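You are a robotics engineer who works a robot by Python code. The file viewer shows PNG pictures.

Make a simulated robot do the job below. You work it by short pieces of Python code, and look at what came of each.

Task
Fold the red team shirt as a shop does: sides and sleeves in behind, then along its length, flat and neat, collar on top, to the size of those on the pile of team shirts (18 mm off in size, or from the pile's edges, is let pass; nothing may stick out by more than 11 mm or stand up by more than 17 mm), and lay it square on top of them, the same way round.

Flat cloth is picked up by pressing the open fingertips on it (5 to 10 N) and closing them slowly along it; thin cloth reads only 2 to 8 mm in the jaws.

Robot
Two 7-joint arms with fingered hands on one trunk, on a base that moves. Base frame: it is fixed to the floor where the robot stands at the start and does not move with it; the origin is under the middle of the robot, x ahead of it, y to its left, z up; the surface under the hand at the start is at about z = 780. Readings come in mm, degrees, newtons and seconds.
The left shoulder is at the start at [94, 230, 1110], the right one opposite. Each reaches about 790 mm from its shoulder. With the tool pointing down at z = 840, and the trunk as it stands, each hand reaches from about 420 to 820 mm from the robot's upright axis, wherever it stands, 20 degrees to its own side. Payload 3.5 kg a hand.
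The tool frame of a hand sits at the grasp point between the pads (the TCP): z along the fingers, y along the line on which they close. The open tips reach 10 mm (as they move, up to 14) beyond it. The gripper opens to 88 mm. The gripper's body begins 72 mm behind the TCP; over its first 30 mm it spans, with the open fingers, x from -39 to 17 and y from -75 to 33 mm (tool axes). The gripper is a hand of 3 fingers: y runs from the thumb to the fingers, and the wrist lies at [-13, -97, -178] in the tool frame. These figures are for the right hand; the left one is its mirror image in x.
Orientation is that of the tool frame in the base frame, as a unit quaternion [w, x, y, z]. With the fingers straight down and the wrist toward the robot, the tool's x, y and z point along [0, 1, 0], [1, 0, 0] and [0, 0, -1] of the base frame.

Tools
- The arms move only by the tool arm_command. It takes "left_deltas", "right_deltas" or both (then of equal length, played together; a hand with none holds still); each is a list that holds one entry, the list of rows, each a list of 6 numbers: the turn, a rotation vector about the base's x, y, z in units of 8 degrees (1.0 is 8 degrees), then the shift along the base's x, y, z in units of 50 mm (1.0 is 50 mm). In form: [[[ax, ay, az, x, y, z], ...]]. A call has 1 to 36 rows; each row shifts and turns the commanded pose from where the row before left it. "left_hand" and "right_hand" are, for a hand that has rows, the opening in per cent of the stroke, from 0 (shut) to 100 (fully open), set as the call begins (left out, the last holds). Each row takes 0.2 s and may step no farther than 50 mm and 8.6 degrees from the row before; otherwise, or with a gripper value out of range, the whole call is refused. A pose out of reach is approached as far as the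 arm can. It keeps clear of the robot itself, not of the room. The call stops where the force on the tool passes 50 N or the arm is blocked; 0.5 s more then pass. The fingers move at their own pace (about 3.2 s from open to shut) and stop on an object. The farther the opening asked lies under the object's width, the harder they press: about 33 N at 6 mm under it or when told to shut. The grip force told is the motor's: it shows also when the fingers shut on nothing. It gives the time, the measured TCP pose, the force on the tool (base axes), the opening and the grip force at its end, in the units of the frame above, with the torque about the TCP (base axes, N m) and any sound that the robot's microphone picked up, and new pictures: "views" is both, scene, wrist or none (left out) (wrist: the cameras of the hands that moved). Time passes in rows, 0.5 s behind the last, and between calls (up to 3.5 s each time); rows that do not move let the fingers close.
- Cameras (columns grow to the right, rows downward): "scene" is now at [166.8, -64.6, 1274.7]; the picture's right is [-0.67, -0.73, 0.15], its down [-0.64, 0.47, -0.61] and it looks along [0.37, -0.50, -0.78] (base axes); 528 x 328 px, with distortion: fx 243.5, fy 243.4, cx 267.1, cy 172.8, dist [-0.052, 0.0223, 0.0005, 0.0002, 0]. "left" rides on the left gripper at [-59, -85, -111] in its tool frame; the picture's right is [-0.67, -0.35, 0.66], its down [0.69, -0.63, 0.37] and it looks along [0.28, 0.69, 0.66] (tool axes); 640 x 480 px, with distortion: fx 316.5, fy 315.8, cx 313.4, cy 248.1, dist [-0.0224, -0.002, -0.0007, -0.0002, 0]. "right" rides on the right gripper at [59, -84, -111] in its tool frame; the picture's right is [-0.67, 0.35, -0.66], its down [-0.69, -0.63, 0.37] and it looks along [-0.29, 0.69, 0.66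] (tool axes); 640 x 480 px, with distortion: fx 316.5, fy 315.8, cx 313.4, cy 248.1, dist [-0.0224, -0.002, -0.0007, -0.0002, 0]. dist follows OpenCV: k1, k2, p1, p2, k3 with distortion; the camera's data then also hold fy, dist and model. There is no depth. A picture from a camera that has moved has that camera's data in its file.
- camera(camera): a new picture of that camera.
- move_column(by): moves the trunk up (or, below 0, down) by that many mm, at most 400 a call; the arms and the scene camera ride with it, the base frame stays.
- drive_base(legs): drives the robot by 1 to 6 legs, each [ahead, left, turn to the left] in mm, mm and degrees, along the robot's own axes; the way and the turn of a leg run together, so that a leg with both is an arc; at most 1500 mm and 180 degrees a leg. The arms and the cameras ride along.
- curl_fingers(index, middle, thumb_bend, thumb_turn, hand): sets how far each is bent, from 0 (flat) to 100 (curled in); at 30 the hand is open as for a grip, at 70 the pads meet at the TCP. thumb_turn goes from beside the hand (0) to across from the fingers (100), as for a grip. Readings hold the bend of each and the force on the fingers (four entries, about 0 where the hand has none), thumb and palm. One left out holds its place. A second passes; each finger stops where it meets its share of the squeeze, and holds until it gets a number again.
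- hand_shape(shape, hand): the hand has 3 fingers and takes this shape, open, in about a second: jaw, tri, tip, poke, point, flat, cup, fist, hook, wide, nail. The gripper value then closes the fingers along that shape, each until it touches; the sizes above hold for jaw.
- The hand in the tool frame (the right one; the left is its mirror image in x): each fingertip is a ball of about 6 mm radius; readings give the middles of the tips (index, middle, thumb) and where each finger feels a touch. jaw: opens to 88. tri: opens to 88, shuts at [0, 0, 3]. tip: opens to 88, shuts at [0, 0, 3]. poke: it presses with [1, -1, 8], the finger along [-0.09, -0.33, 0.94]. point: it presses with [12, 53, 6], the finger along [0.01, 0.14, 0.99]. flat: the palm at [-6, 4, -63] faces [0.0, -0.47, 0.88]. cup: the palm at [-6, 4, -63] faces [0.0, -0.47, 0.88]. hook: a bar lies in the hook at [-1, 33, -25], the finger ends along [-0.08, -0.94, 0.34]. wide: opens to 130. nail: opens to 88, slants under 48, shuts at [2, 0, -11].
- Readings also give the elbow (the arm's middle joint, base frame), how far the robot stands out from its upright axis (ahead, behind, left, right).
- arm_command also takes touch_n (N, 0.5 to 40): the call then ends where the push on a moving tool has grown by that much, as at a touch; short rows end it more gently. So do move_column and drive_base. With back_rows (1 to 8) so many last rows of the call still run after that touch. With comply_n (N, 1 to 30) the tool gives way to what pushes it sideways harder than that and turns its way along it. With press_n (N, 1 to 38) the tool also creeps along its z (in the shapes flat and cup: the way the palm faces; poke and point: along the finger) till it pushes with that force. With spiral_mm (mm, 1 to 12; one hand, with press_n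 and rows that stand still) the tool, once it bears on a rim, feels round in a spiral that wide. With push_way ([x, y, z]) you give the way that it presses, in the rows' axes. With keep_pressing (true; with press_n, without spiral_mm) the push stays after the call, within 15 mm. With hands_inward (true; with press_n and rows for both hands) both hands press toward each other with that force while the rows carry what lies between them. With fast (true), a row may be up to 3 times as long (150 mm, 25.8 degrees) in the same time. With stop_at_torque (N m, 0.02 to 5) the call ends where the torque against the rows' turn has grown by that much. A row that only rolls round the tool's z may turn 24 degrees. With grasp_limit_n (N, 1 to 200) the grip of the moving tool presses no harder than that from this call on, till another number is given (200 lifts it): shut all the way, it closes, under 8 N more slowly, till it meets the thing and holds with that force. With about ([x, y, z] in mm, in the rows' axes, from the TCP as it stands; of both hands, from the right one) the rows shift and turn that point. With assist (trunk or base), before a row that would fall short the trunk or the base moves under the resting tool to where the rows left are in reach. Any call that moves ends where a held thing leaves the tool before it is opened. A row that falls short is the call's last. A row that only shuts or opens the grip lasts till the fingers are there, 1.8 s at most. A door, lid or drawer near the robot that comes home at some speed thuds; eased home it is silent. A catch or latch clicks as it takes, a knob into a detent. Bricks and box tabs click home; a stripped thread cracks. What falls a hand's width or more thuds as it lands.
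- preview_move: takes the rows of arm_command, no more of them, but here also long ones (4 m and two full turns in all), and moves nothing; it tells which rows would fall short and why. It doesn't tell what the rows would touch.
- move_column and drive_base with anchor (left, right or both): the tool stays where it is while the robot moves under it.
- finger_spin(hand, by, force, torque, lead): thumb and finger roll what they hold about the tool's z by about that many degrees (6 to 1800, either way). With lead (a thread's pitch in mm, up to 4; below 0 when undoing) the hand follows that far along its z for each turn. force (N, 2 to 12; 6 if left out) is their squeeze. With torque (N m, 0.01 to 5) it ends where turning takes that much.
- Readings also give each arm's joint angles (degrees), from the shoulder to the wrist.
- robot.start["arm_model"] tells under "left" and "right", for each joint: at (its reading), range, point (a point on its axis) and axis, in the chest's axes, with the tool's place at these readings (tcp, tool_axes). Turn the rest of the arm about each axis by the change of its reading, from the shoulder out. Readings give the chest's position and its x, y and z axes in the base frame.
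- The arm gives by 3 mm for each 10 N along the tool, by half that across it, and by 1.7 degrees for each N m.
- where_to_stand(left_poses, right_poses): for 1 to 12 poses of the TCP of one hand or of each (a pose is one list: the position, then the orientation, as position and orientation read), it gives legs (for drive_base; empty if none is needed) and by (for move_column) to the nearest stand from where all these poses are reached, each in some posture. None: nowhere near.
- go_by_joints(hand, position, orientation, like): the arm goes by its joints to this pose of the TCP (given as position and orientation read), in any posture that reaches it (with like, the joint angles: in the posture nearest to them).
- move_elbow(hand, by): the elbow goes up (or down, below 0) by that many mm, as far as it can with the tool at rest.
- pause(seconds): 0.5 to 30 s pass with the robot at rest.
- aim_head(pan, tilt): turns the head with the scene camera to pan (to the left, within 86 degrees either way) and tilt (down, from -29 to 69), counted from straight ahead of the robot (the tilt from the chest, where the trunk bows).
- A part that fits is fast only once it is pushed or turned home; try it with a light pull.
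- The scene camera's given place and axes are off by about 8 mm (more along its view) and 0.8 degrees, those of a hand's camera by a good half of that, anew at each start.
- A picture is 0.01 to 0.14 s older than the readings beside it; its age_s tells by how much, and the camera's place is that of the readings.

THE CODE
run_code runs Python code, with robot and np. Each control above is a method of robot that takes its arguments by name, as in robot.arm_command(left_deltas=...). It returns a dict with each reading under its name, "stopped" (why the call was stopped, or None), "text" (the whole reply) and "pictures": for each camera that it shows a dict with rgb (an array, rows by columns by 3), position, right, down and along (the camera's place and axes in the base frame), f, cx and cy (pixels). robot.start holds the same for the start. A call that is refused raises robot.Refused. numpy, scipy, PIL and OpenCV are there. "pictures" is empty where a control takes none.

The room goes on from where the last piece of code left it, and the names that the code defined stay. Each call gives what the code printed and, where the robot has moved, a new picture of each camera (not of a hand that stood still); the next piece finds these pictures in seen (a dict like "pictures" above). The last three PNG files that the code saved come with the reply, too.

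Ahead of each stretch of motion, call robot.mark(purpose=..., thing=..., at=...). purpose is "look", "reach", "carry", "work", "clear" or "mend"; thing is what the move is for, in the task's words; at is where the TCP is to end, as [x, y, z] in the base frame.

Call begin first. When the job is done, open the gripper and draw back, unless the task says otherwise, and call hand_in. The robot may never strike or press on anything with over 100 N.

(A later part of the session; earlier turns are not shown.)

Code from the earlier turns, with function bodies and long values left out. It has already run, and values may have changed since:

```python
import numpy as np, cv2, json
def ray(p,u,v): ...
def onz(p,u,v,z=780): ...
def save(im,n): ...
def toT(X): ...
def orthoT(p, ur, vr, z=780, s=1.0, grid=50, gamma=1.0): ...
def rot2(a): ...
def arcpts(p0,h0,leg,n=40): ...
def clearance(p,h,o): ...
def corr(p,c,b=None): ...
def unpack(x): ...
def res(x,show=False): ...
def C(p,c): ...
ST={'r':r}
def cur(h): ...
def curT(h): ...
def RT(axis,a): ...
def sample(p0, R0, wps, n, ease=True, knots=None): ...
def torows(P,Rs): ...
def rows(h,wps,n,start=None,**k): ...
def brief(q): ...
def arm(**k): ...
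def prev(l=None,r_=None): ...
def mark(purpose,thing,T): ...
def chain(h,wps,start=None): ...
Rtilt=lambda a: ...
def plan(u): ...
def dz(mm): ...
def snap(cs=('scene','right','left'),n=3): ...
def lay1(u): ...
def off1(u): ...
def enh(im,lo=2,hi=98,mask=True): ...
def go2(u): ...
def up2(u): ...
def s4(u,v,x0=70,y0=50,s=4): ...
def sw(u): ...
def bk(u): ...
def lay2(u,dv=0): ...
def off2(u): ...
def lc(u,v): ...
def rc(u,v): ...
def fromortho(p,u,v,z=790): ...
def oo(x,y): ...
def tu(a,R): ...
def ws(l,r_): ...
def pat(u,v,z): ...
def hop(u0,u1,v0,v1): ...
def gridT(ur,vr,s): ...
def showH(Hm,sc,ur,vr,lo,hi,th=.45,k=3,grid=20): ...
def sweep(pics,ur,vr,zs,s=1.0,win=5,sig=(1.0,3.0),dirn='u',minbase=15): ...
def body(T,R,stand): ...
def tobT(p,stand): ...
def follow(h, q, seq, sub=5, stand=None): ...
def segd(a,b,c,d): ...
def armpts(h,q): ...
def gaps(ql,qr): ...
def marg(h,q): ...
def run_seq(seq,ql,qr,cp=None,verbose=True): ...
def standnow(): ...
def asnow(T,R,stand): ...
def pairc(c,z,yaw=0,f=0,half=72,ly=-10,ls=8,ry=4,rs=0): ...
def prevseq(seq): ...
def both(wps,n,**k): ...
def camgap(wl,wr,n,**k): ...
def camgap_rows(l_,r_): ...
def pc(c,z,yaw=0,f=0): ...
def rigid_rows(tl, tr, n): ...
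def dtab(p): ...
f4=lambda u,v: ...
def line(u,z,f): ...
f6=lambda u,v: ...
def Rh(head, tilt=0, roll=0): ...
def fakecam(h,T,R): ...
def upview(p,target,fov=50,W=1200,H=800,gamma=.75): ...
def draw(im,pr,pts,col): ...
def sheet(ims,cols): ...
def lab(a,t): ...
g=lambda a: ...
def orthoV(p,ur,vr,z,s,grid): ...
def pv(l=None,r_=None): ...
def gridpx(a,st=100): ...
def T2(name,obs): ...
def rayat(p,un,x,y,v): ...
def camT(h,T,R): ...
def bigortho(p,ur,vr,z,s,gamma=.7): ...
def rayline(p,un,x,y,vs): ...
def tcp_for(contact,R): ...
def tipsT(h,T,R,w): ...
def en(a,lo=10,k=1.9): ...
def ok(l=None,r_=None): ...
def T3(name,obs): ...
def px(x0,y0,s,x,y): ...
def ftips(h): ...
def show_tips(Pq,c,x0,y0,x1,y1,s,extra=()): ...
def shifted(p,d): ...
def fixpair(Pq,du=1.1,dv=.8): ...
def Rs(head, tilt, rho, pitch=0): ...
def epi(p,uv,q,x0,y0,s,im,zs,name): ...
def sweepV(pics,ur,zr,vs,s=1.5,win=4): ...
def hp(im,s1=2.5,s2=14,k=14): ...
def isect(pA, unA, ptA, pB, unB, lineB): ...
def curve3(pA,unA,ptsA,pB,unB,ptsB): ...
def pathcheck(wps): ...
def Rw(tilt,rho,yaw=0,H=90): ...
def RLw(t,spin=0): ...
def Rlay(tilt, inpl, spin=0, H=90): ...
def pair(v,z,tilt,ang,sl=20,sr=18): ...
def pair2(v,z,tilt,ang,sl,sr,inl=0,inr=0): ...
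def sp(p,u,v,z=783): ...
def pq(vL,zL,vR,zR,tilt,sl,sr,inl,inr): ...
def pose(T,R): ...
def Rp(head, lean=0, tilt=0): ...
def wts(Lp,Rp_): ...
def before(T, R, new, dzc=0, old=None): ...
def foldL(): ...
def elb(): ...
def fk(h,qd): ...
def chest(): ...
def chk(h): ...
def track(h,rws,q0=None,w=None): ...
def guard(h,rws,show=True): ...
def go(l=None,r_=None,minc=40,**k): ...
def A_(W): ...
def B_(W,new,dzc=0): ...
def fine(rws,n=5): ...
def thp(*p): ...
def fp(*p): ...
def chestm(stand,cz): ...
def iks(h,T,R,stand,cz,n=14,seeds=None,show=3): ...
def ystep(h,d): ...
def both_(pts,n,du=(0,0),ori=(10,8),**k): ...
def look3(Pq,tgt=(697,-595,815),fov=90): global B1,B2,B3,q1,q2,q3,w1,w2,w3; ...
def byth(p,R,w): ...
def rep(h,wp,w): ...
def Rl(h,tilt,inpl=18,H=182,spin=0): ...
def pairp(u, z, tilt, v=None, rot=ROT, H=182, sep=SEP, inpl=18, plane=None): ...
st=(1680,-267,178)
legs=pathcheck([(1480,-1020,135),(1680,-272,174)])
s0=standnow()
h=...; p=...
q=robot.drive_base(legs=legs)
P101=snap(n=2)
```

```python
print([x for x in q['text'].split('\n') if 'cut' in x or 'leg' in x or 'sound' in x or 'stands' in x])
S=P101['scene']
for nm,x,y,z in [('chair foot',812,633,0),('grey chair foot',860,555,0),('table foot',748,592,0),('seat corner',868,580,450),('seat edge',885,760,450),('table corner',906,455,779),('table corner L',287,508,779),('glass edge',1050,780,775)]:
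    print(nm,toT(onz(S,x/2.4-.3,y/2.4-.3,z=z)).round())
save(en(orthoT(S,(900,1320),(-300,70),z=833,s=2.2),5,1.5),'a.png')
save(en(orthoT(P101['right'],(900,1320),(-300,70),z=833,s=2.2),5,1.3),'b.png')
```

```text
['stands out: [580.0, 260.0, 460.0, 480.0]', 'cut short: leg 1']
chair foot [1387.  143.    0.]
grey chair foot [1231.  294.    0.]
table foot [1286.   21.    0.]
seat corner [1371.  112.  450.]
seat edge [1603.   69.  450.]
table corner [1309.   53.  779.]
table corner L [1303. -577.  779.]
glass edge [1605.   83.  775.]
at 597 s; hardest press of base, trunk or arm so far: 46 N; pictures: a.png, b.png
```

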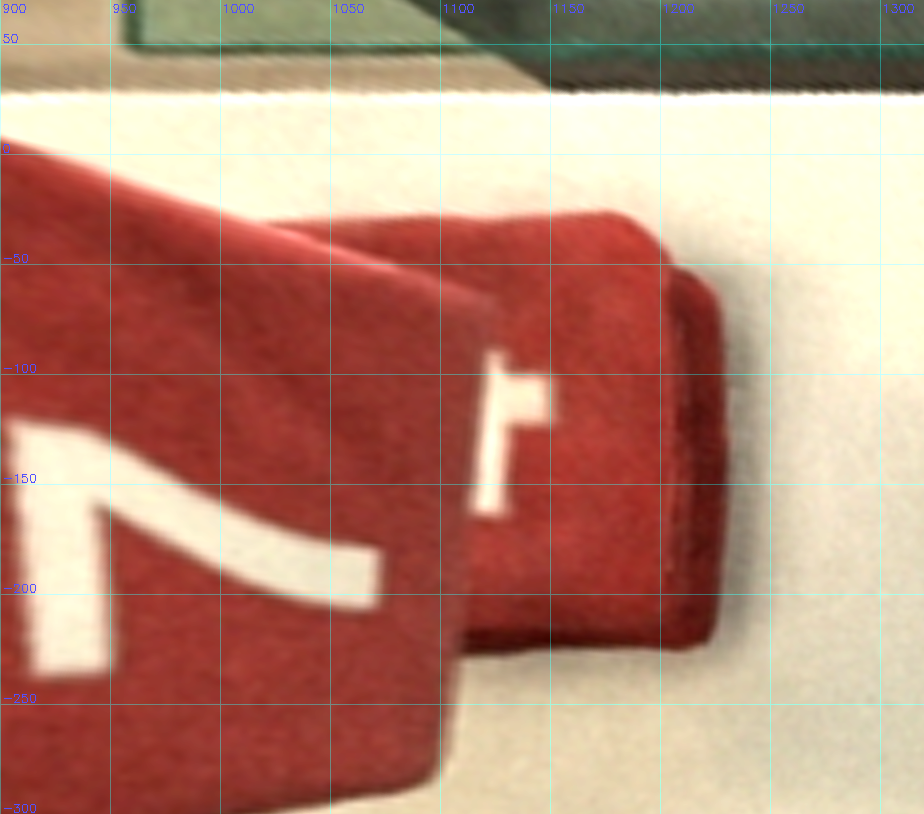

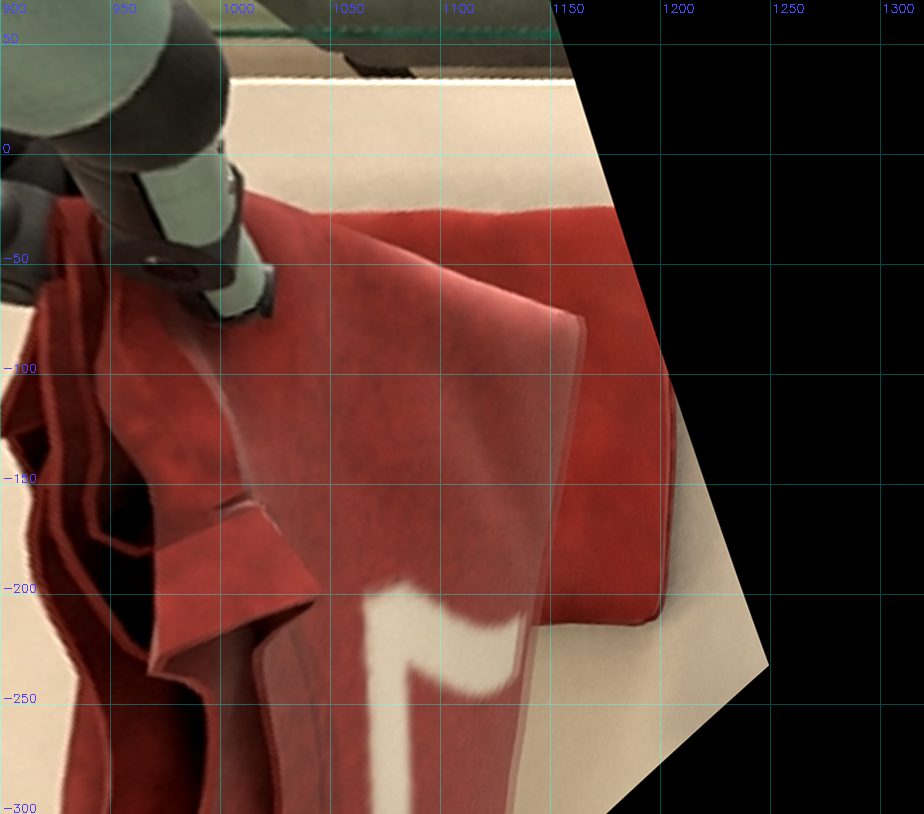

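```python
L_,R_=pairp(1214,1066,0)
print(L_[0].round(),R_[0].round())
l=rows('left',[L_],12);r=rows('right',[R_],12)
q=go(l,r)
q=robot.pause(seconds=1.0);ST['r']=q
P102=snap(n=2)
B1,B2,B3=P102['left'],P102['right'],P102['scene']
b3,q3,w3=upview(B3,(1214,-121,950),fov=52,gamma=.55);save(b3,'c.png')
b1,q1,w1=upview(B1,(1214,-121,960),fov=80,gamma=.55);save(b1,'a.png')
b2,q2,w2=upview(B2,(1214,-121,960),fov=80,gamma=.55);save(b2,'b.png')
```

```text
[1217. -206. 1073.] [1211.  -36. 1059.]
left elbow clearance 293 end elbow [1282. -539. 1194.] q [  96.   40.  -61.  116.  100. -118.  144.]
right elbow clearance 349 end elbow [1502.  250. 1167.] q [ 65.  79. -41. 122.  99. -72.  81.]
t 600.2 stopped None {"left joints allow a turn about the tool's z of": [160.0, -70.0], "right joints allow a turn about the tool's z of": [110.0, -100.0], 'hardest press of base, trunk or arm so far': '46 N', 'stops so far': 1}
left T [1217.1 -203.8 1072.4] zT [-0.    0.24 -0.97] yT [-1.   -0.03 -0.  ] F_T [ 0.2 -0.7 -0.9] w 0.0 g 33.1 ff [0.0, 0.0, 0.0, 0.0, 0.0, 0.0] q [  96.   40.  -62.  116.  100. -117.  144.]
right T [1210.9  -34.7 1058.5] zT [ 0.01 -0.39 -0.92] yT [-1.   -0.03  0.  ] F_T [0.9 0.1 2.1] w 0.0 g 33.3 ff [0.1, 0.0, 0.0, 0.1, 0.1, 0.0] q [ 65.  79. -41. 122.  99. -72.  81.]
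elbows L [1284. -537. 1197.] R [1504.  252. 1167.]
at 601 s; hardest press of base, trunk or arm so far: 46 N; pictures: scene, right, left, c.png, a.png, b.png
```

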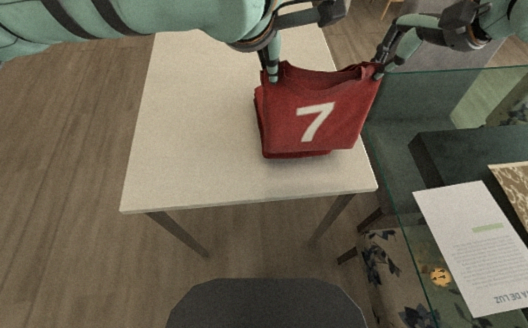

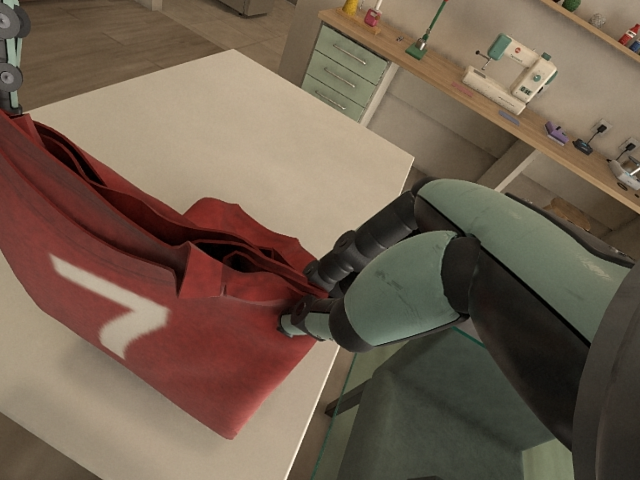

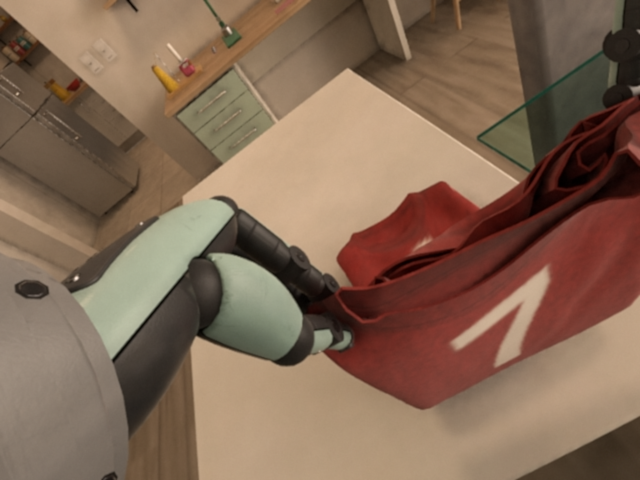

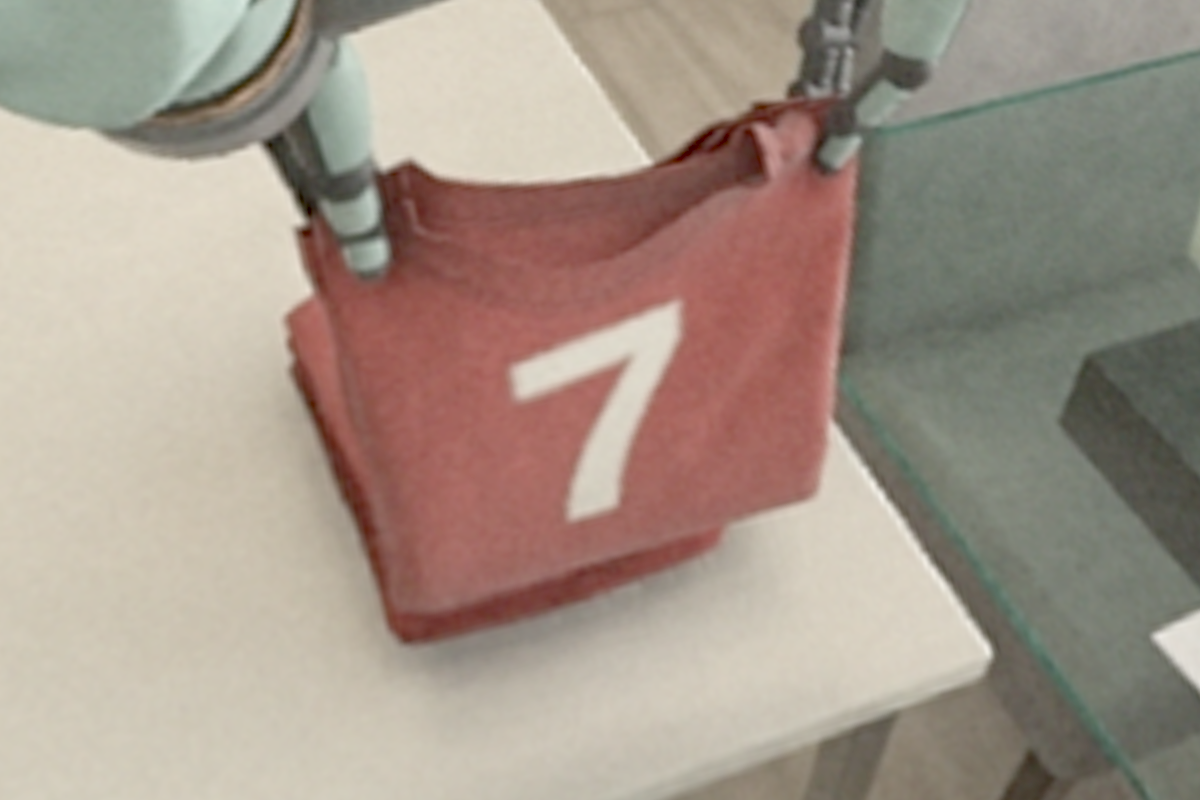

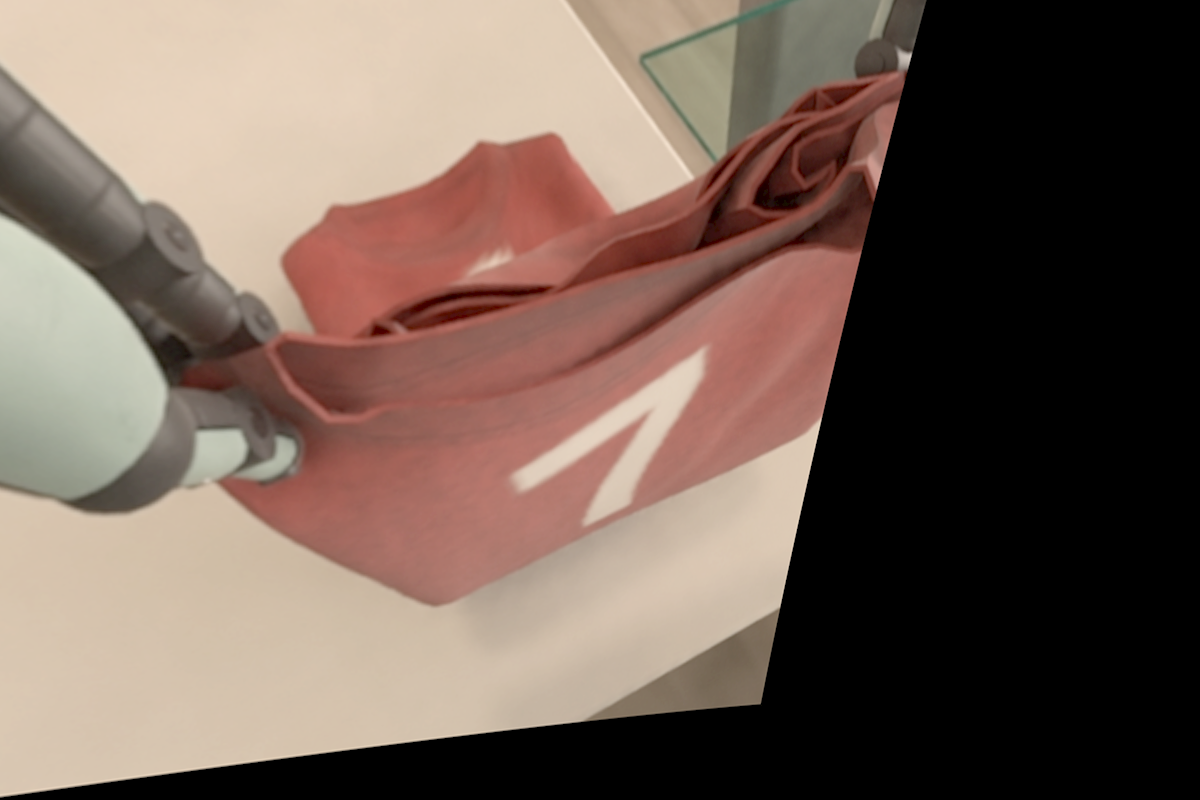

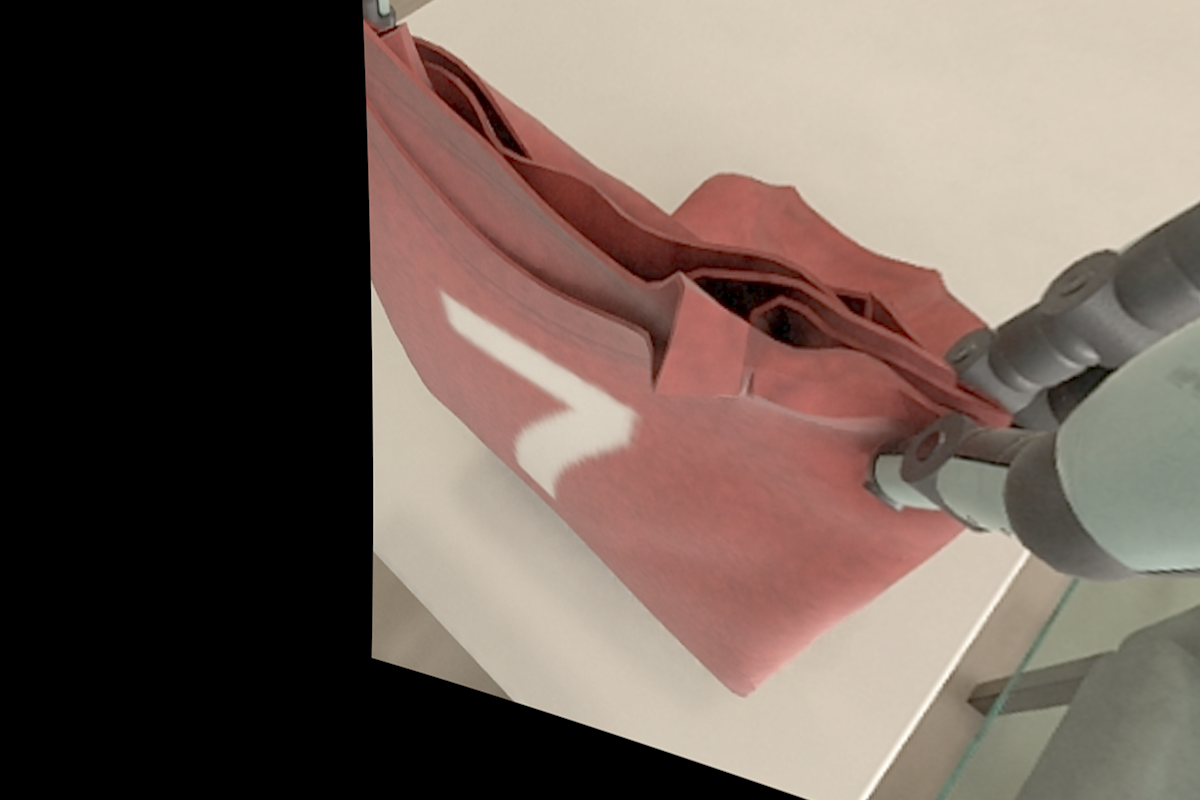

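```python
T2('BL',[(B1,w1,437,604),(B2,w2,430,390),(B3,w3,415,612)])
T2('BR',[(B1,w1,803,434),(B2,w2,746,696),(B3,w3,816,494)])
T2('7 TL',[(B1,w1,509,478),(B2,w2,441,290),(B3,w3,509,365)])
T2('7 TR',[(B1,w1,705,344),(B2,w2,638,415),(B3,w3,680,299)])
T2('7 BL',[(B1,w1,583,527),(B2,w2,515,455),(B3,w3,567,522)])
T2('L tip',[(B1,w1,285,333),(B3,w3,410,161)])
T2('R tip',[(B1,w1,852,165),(B2,w2,683,273),(B3,w3,752,125)])
T2('R tip front',[(B2,w2,655,390),(B3,w3,768,182)])
T2('pile tip n',[(B1,w1,331,206),(B2,w2,795,186)])
T2('pile tip f',[(B1,w1,481,141),(B2,w2,938,270)])
def rayu(p,un,x,y,u):
    c=toT(p['position']);d=toT(ray(p,*un(x,y)));return (c+d*(u-c[0])/d[0]).round()
print('left edge',[rayu(B3,w3,x,y,1212) for x,y in [(297,232),(335,340),(360,460),(392,600)]])
print('right edge',[rayu(B3,w3,x,y,1222) for x,y in [(858,165),(845,290),(833,400),(818,490)]])
print('pile',[toT(onz(B1,*w1(x,y),z=830)).round() for x,y in [(281,260),(313,330),(555,133),(610,210)]])
```

```text
BL [1234.5 -214.8  875.3] [0.6, 1.2, 0.7]
BR [1239.5  -20.2  867.5] [3.6, 2.7, 2.0]
7 TL [1238.6 -164.4 1008.7] [2.9, 1.6, 2.3]
7 TR [1229.7  -93.7 1009.5] [1.6, 1.0, 1.7]
7 BL [1240.3 -145.6  912.3] [2.7, 2.7, 1.0]
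L tip [1234.3 -189.1 1103.5] [0.6, 0.6]
R tip [1241.4  -79.3 1092.1] [1.4, 1.1, 0.3]
R tip front [1249.5  -75.2 1073.7] [0.7, 0.7]
pile tip n [ 956.5 -183.7  824.3] [1.2, 1.2]
pile tip f [961.3 -76.7 833. ] [0.8, 0.8]
left edge [array([1212., -224., 1070.]), array([1212., -220., 1020.]), array([1212., -221.,  954.]), array([1212., -221.,  855.])]
right edge [array([1222.,  -22., 1047.]), array([1222.,  -16.,  982.]), array([1222.,  -11.,  913.]), array([1222.,   -8.,  846.])]
pile [array([ 988., -225.,  830.]), array([1045., -224.,  830.]), array([977., -29., 830.]), array([1051.,  -27.,  830.])]
at 601 s; hardest press of base, trunk or arm so far: 46 N; pictures: none, as the robot has not moved
```

```python
q=robot.move_column(by=-65);ST['r']=q;brief(q);elb();print(q['chest position'],standnow())
s0=standnow();d=np.array([-98,-4.5]);leg=list(rot2(-s0[2])@d)+[0.]
print(leg,'glass',round(min(clearance(np.array(s0[:2])+d,s0[2],(u,76)) for u in range(1000,1750,10))))
P103=snap(n=2)
b3,q3,w3=upview(P103['scene'],(1214,-121,880),fov=52,gamma=.55);save(b3,'c.png')
```

```text
t 602.6 stopped None {'hardest press of base, trunk or arm so far': '46 N', 'stops so far': 1}
left T [1218.1 -203.7 1009.3] zT [-0.01  0.23 -0.97] yT [-1.   -0.04  0.  ] F_T [-0.9 -0.4 -0.5] w 0.0 g 32.4 ff [0.0, 0.0, 0.0, 0.0, 0.0, 0.0] q [121.  48. -81. 121. 101. -97. 146.]
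right T [1211.7  -35.   995.3] zT [ 0.   -0.39 -0.92] yT [-1.   -0.03  0.01] F_T [ 1.5 -0.3  1.7] w 0.0 g 33.0 ff [0.0, 0.0, 0.0, 0.1, 0.0, 0.0] q [ 71.  86. -41. 128. 100. -69.  84.]
elbows L [1283. -538. 1220.] R [1497.  262. 1115.]
[1511.7, -679.6, 1081.8] (np.float64(1677.0404031150206), np.float64(-264.96765145920995), 174.2)
[np.float64(97.04355612789799), np.float64(14.380480313658293), 0.0] glass 36
at 604 s; hardest press of base, trunk or arm so far: 46 N; pictures: scene, right, left, c.png
```

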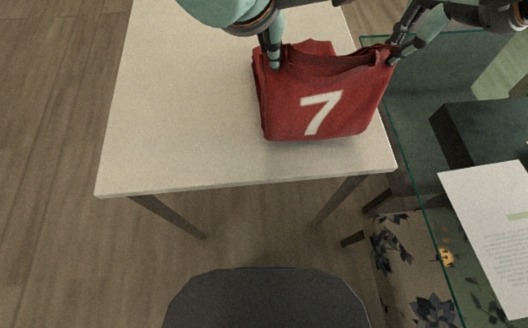

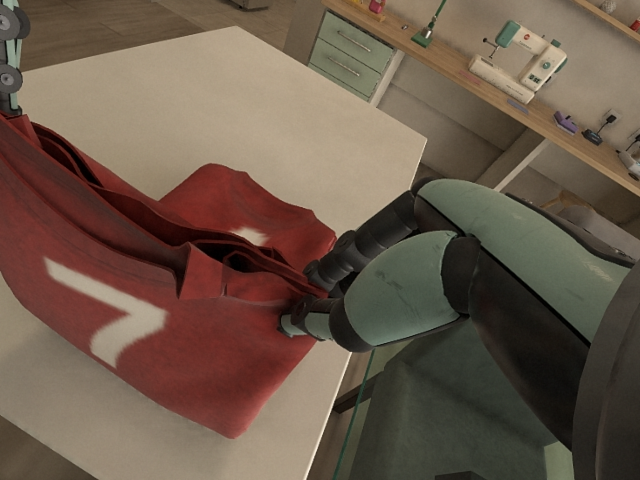

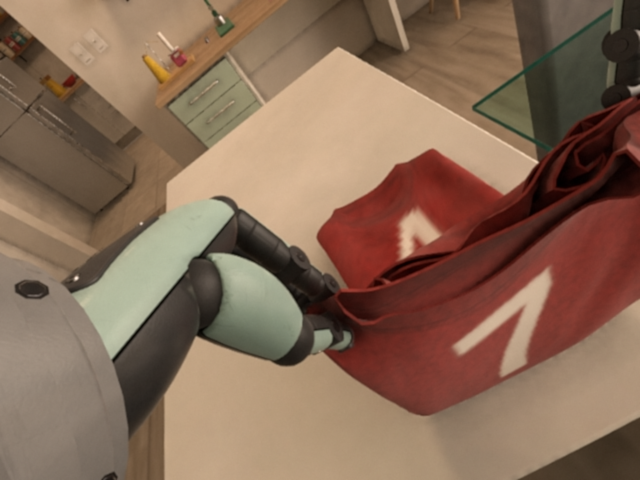

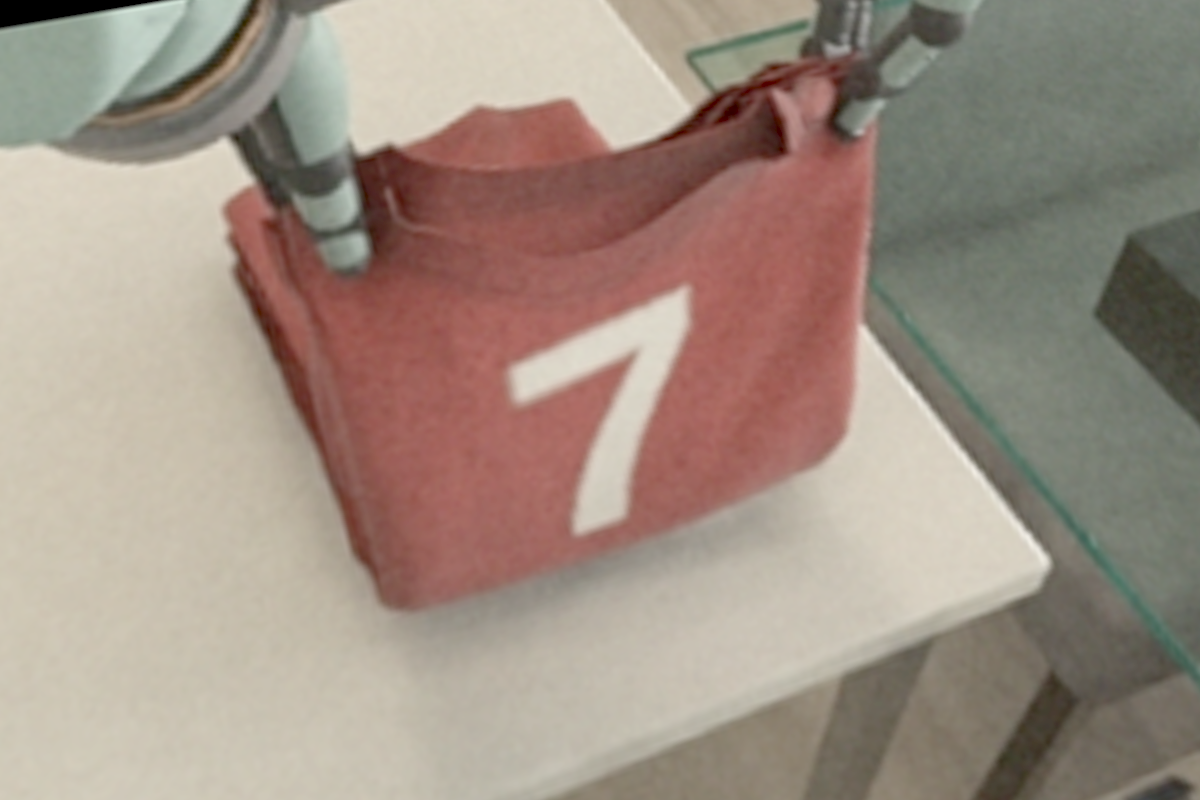

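```python
B1,B2,B3=P103['left'],P103['right'],P103['scene']
b1,q1,w1=upview(B1,(1214,-121,897),fov=80,gamma=.55);save(b1,'a.png')
b2,q2,w2=upview(B2,(1214,-121,897),fov=80,gamma=.55);save(b2,'b.png')
b3b,q3b,w3b=upview(B3,(1214,-215,840),fov=18,gamma=.5);save(b3b,'c.png')
```

```text
at 604 s; hardest press of base, trunk or arm so far: 46 N; pictures: a.png, b.png, c.png
```

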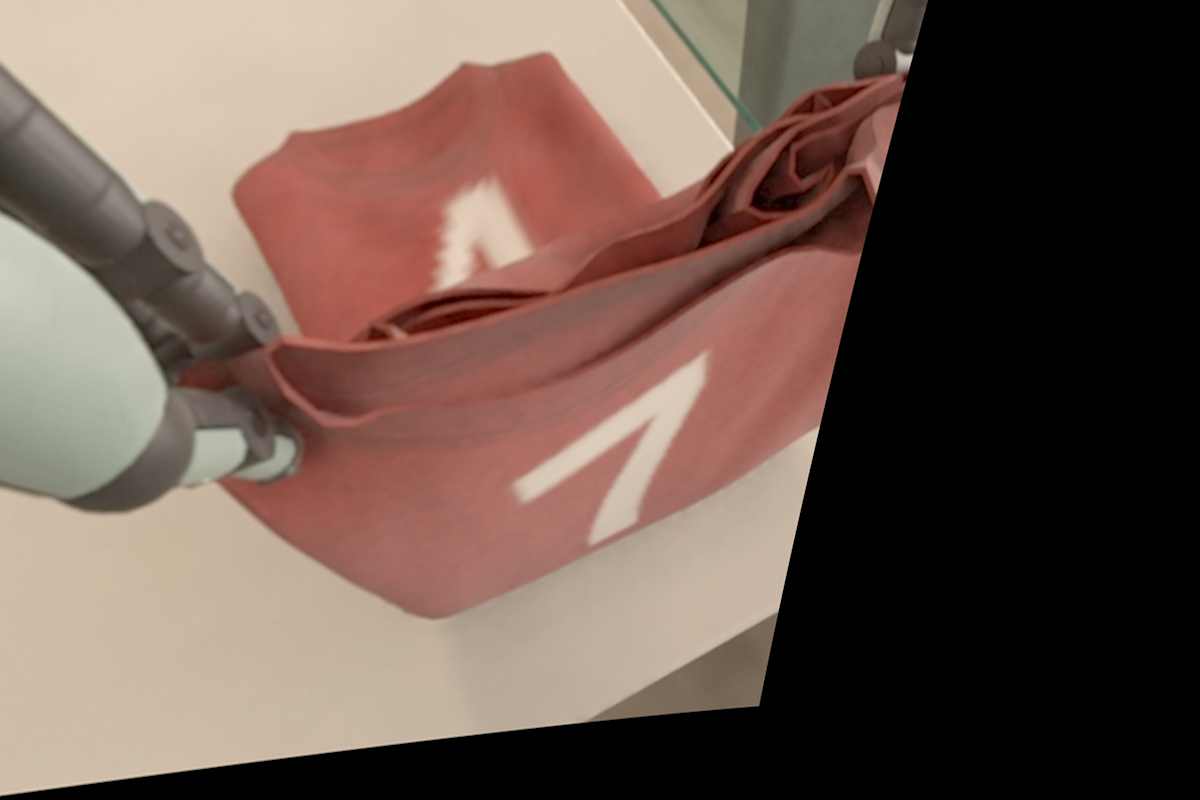

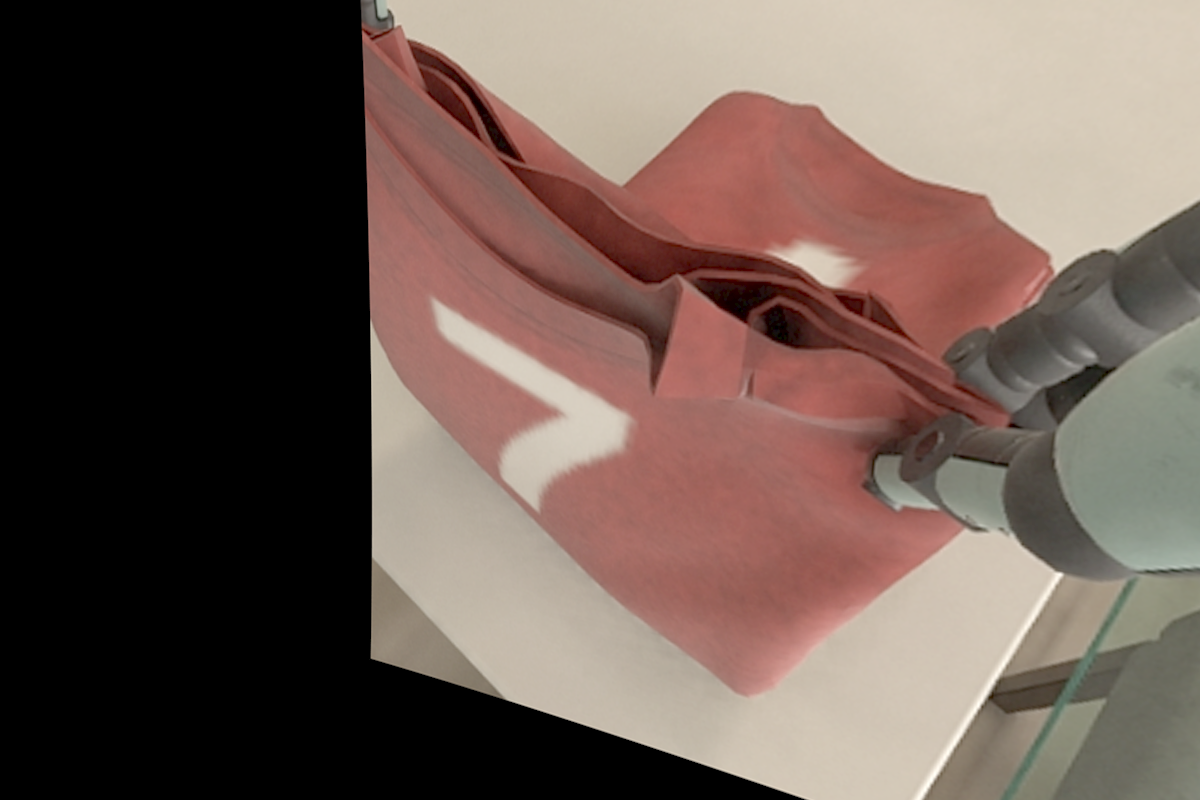

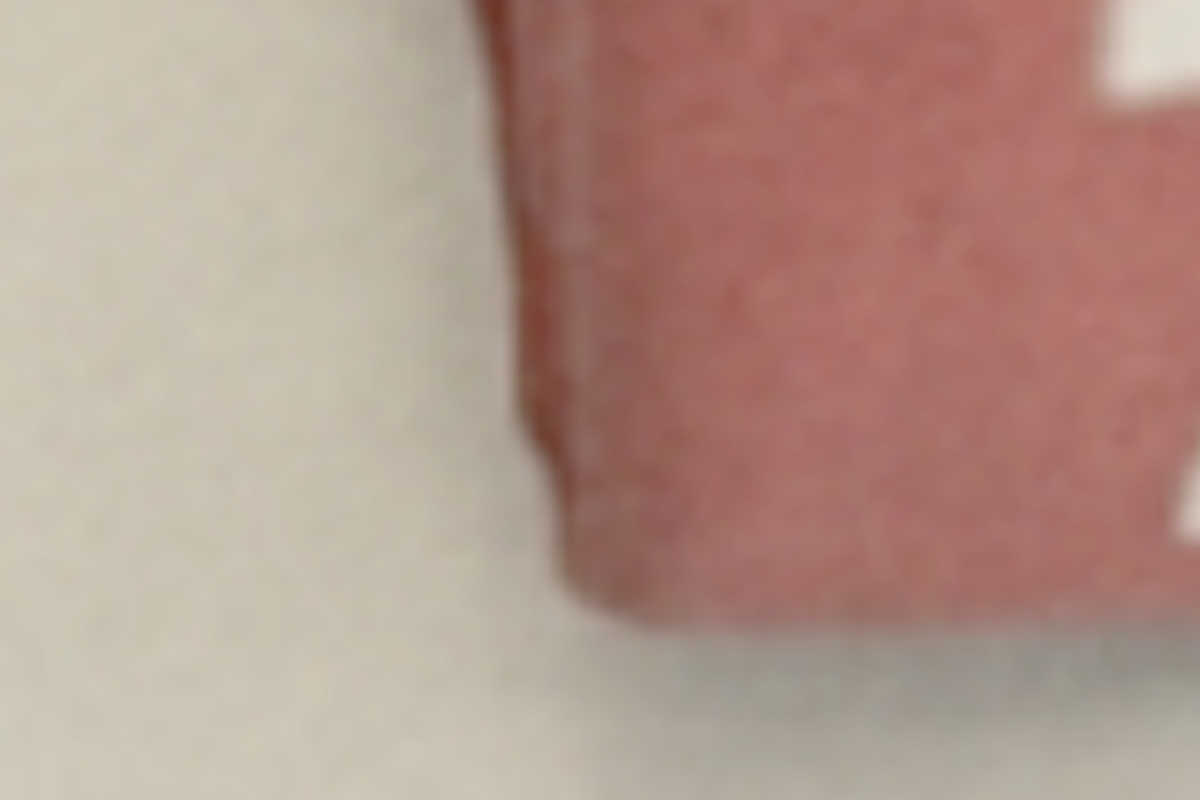

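```python
import inspect
print(leg, standnow())
```

```text
[np.float64(97.04355612789799), np.float64(14.380480313658293), 0.0] (np.float64(1677.0404031150206), np.float64(-264.96765145920995), 174.2)
at 604 s; hardest press of base, trunk or arm so far: 46 N; pictures: none, as the robot has not moved
```

```python
P104=snap()
look3(P104,tgt=(1210,-120,860),fov=95)
print(curT('left'),curT('right'))
```

```text
[1218.13462463 -203.74603379 1009.3       ] [1211.67513153  -35.03763167  995.3       ]
at 605 s; hardest press of base, trunk or arm so far: 46 N; pictures: a.png, b.png, c.png
```

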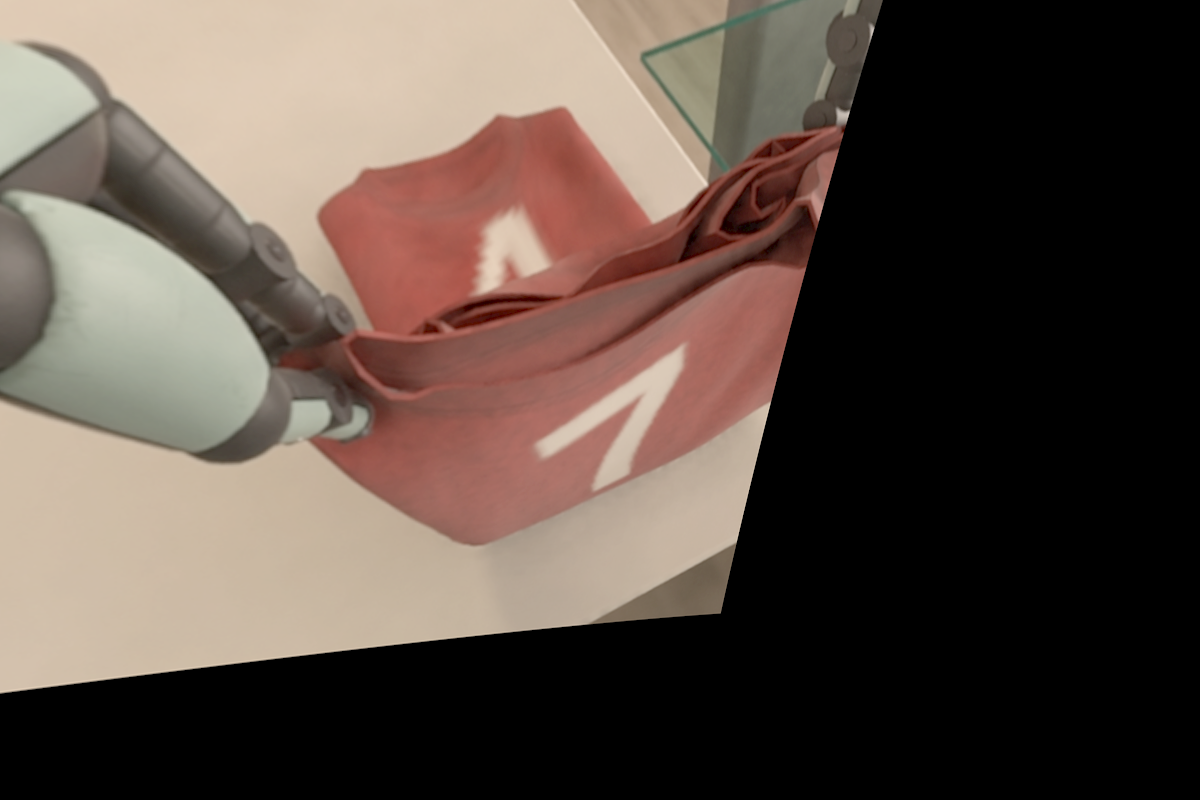

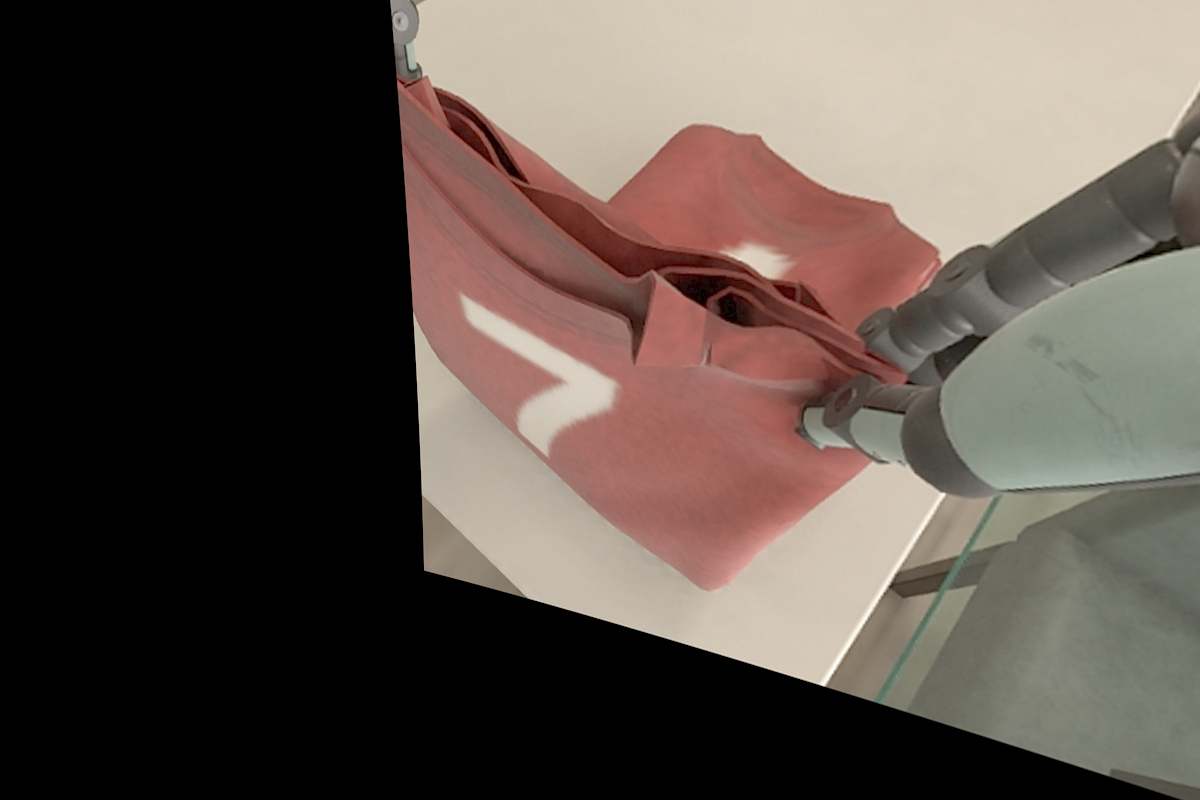

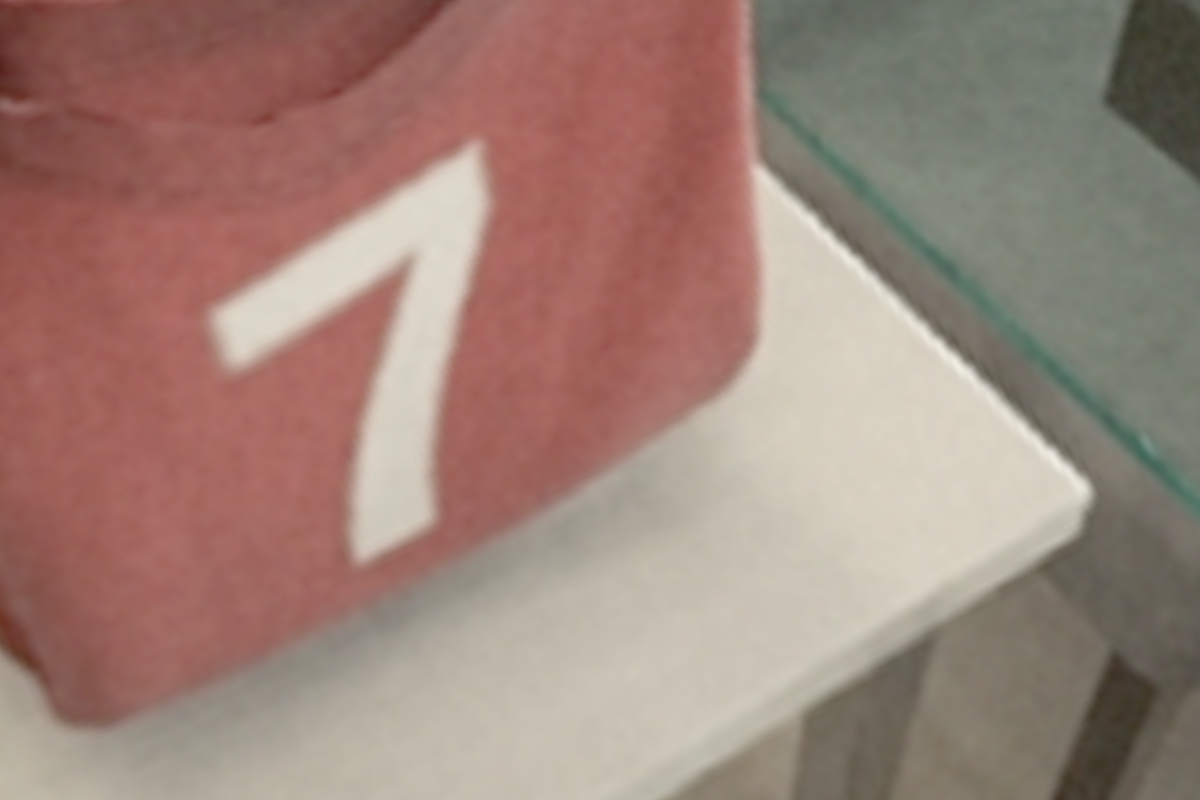

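```python
mark('carry','folded red team shirt',(1116,-123,1002))
q=robot.drive_base(legs=[[float(x) for x in leg]],touch_n=25);ST['r']=q;brief(q)
print(standnow(),curT('left'),curT('right'))
P105=snap()
look3(P105,tgt=(1160,-120,860),fov=95)
b3,q3,w3=upview(P105['scene'],(1160,-120,880),fov=50,gamma=.55);save(b3,'c.png')
```

```text
t 607.6 stopped None {'hardest press of base, trunk or arm so far': '46 N', 'stops so far': 1}
left T [1120.  -208.2 1008.3] zT [-0.01  0.23 -0.97] yT [-1.   -0.04 -0.  ] F_T [-0.2 -0.6  0. ] w 0.0 g 33.0 ff [0.1, 0.0, 0.0, 0.0, 0.1, 0.1] q [121.  48. -81. 121. 101. -97. 146.]
right T [1113.6  -39.5  994.3] zT [ 0.01 -0.39 -0.92] yT [-1.   -0.03  0.01] F_T [ 1.7 -0.7  0.8] w 0.0 g 33.0 ff [0.0, 0.0, 0.0, 0.0, 0.1, 0.1] q [ 71.  86. -41. 128. 100. -69.  84.]
(np.float64(1580.0497698357503), np.float64(-270.69801410795725), 174.5) [1119.97869438 -208.23862304 1008.3       ] [1113.61570294  -39.504002    994.3       ]
at 608 s; hardest press of base, trunk or arm so far: 46 N; pictures: scene, right, left, a.png, b.png, c.png
```

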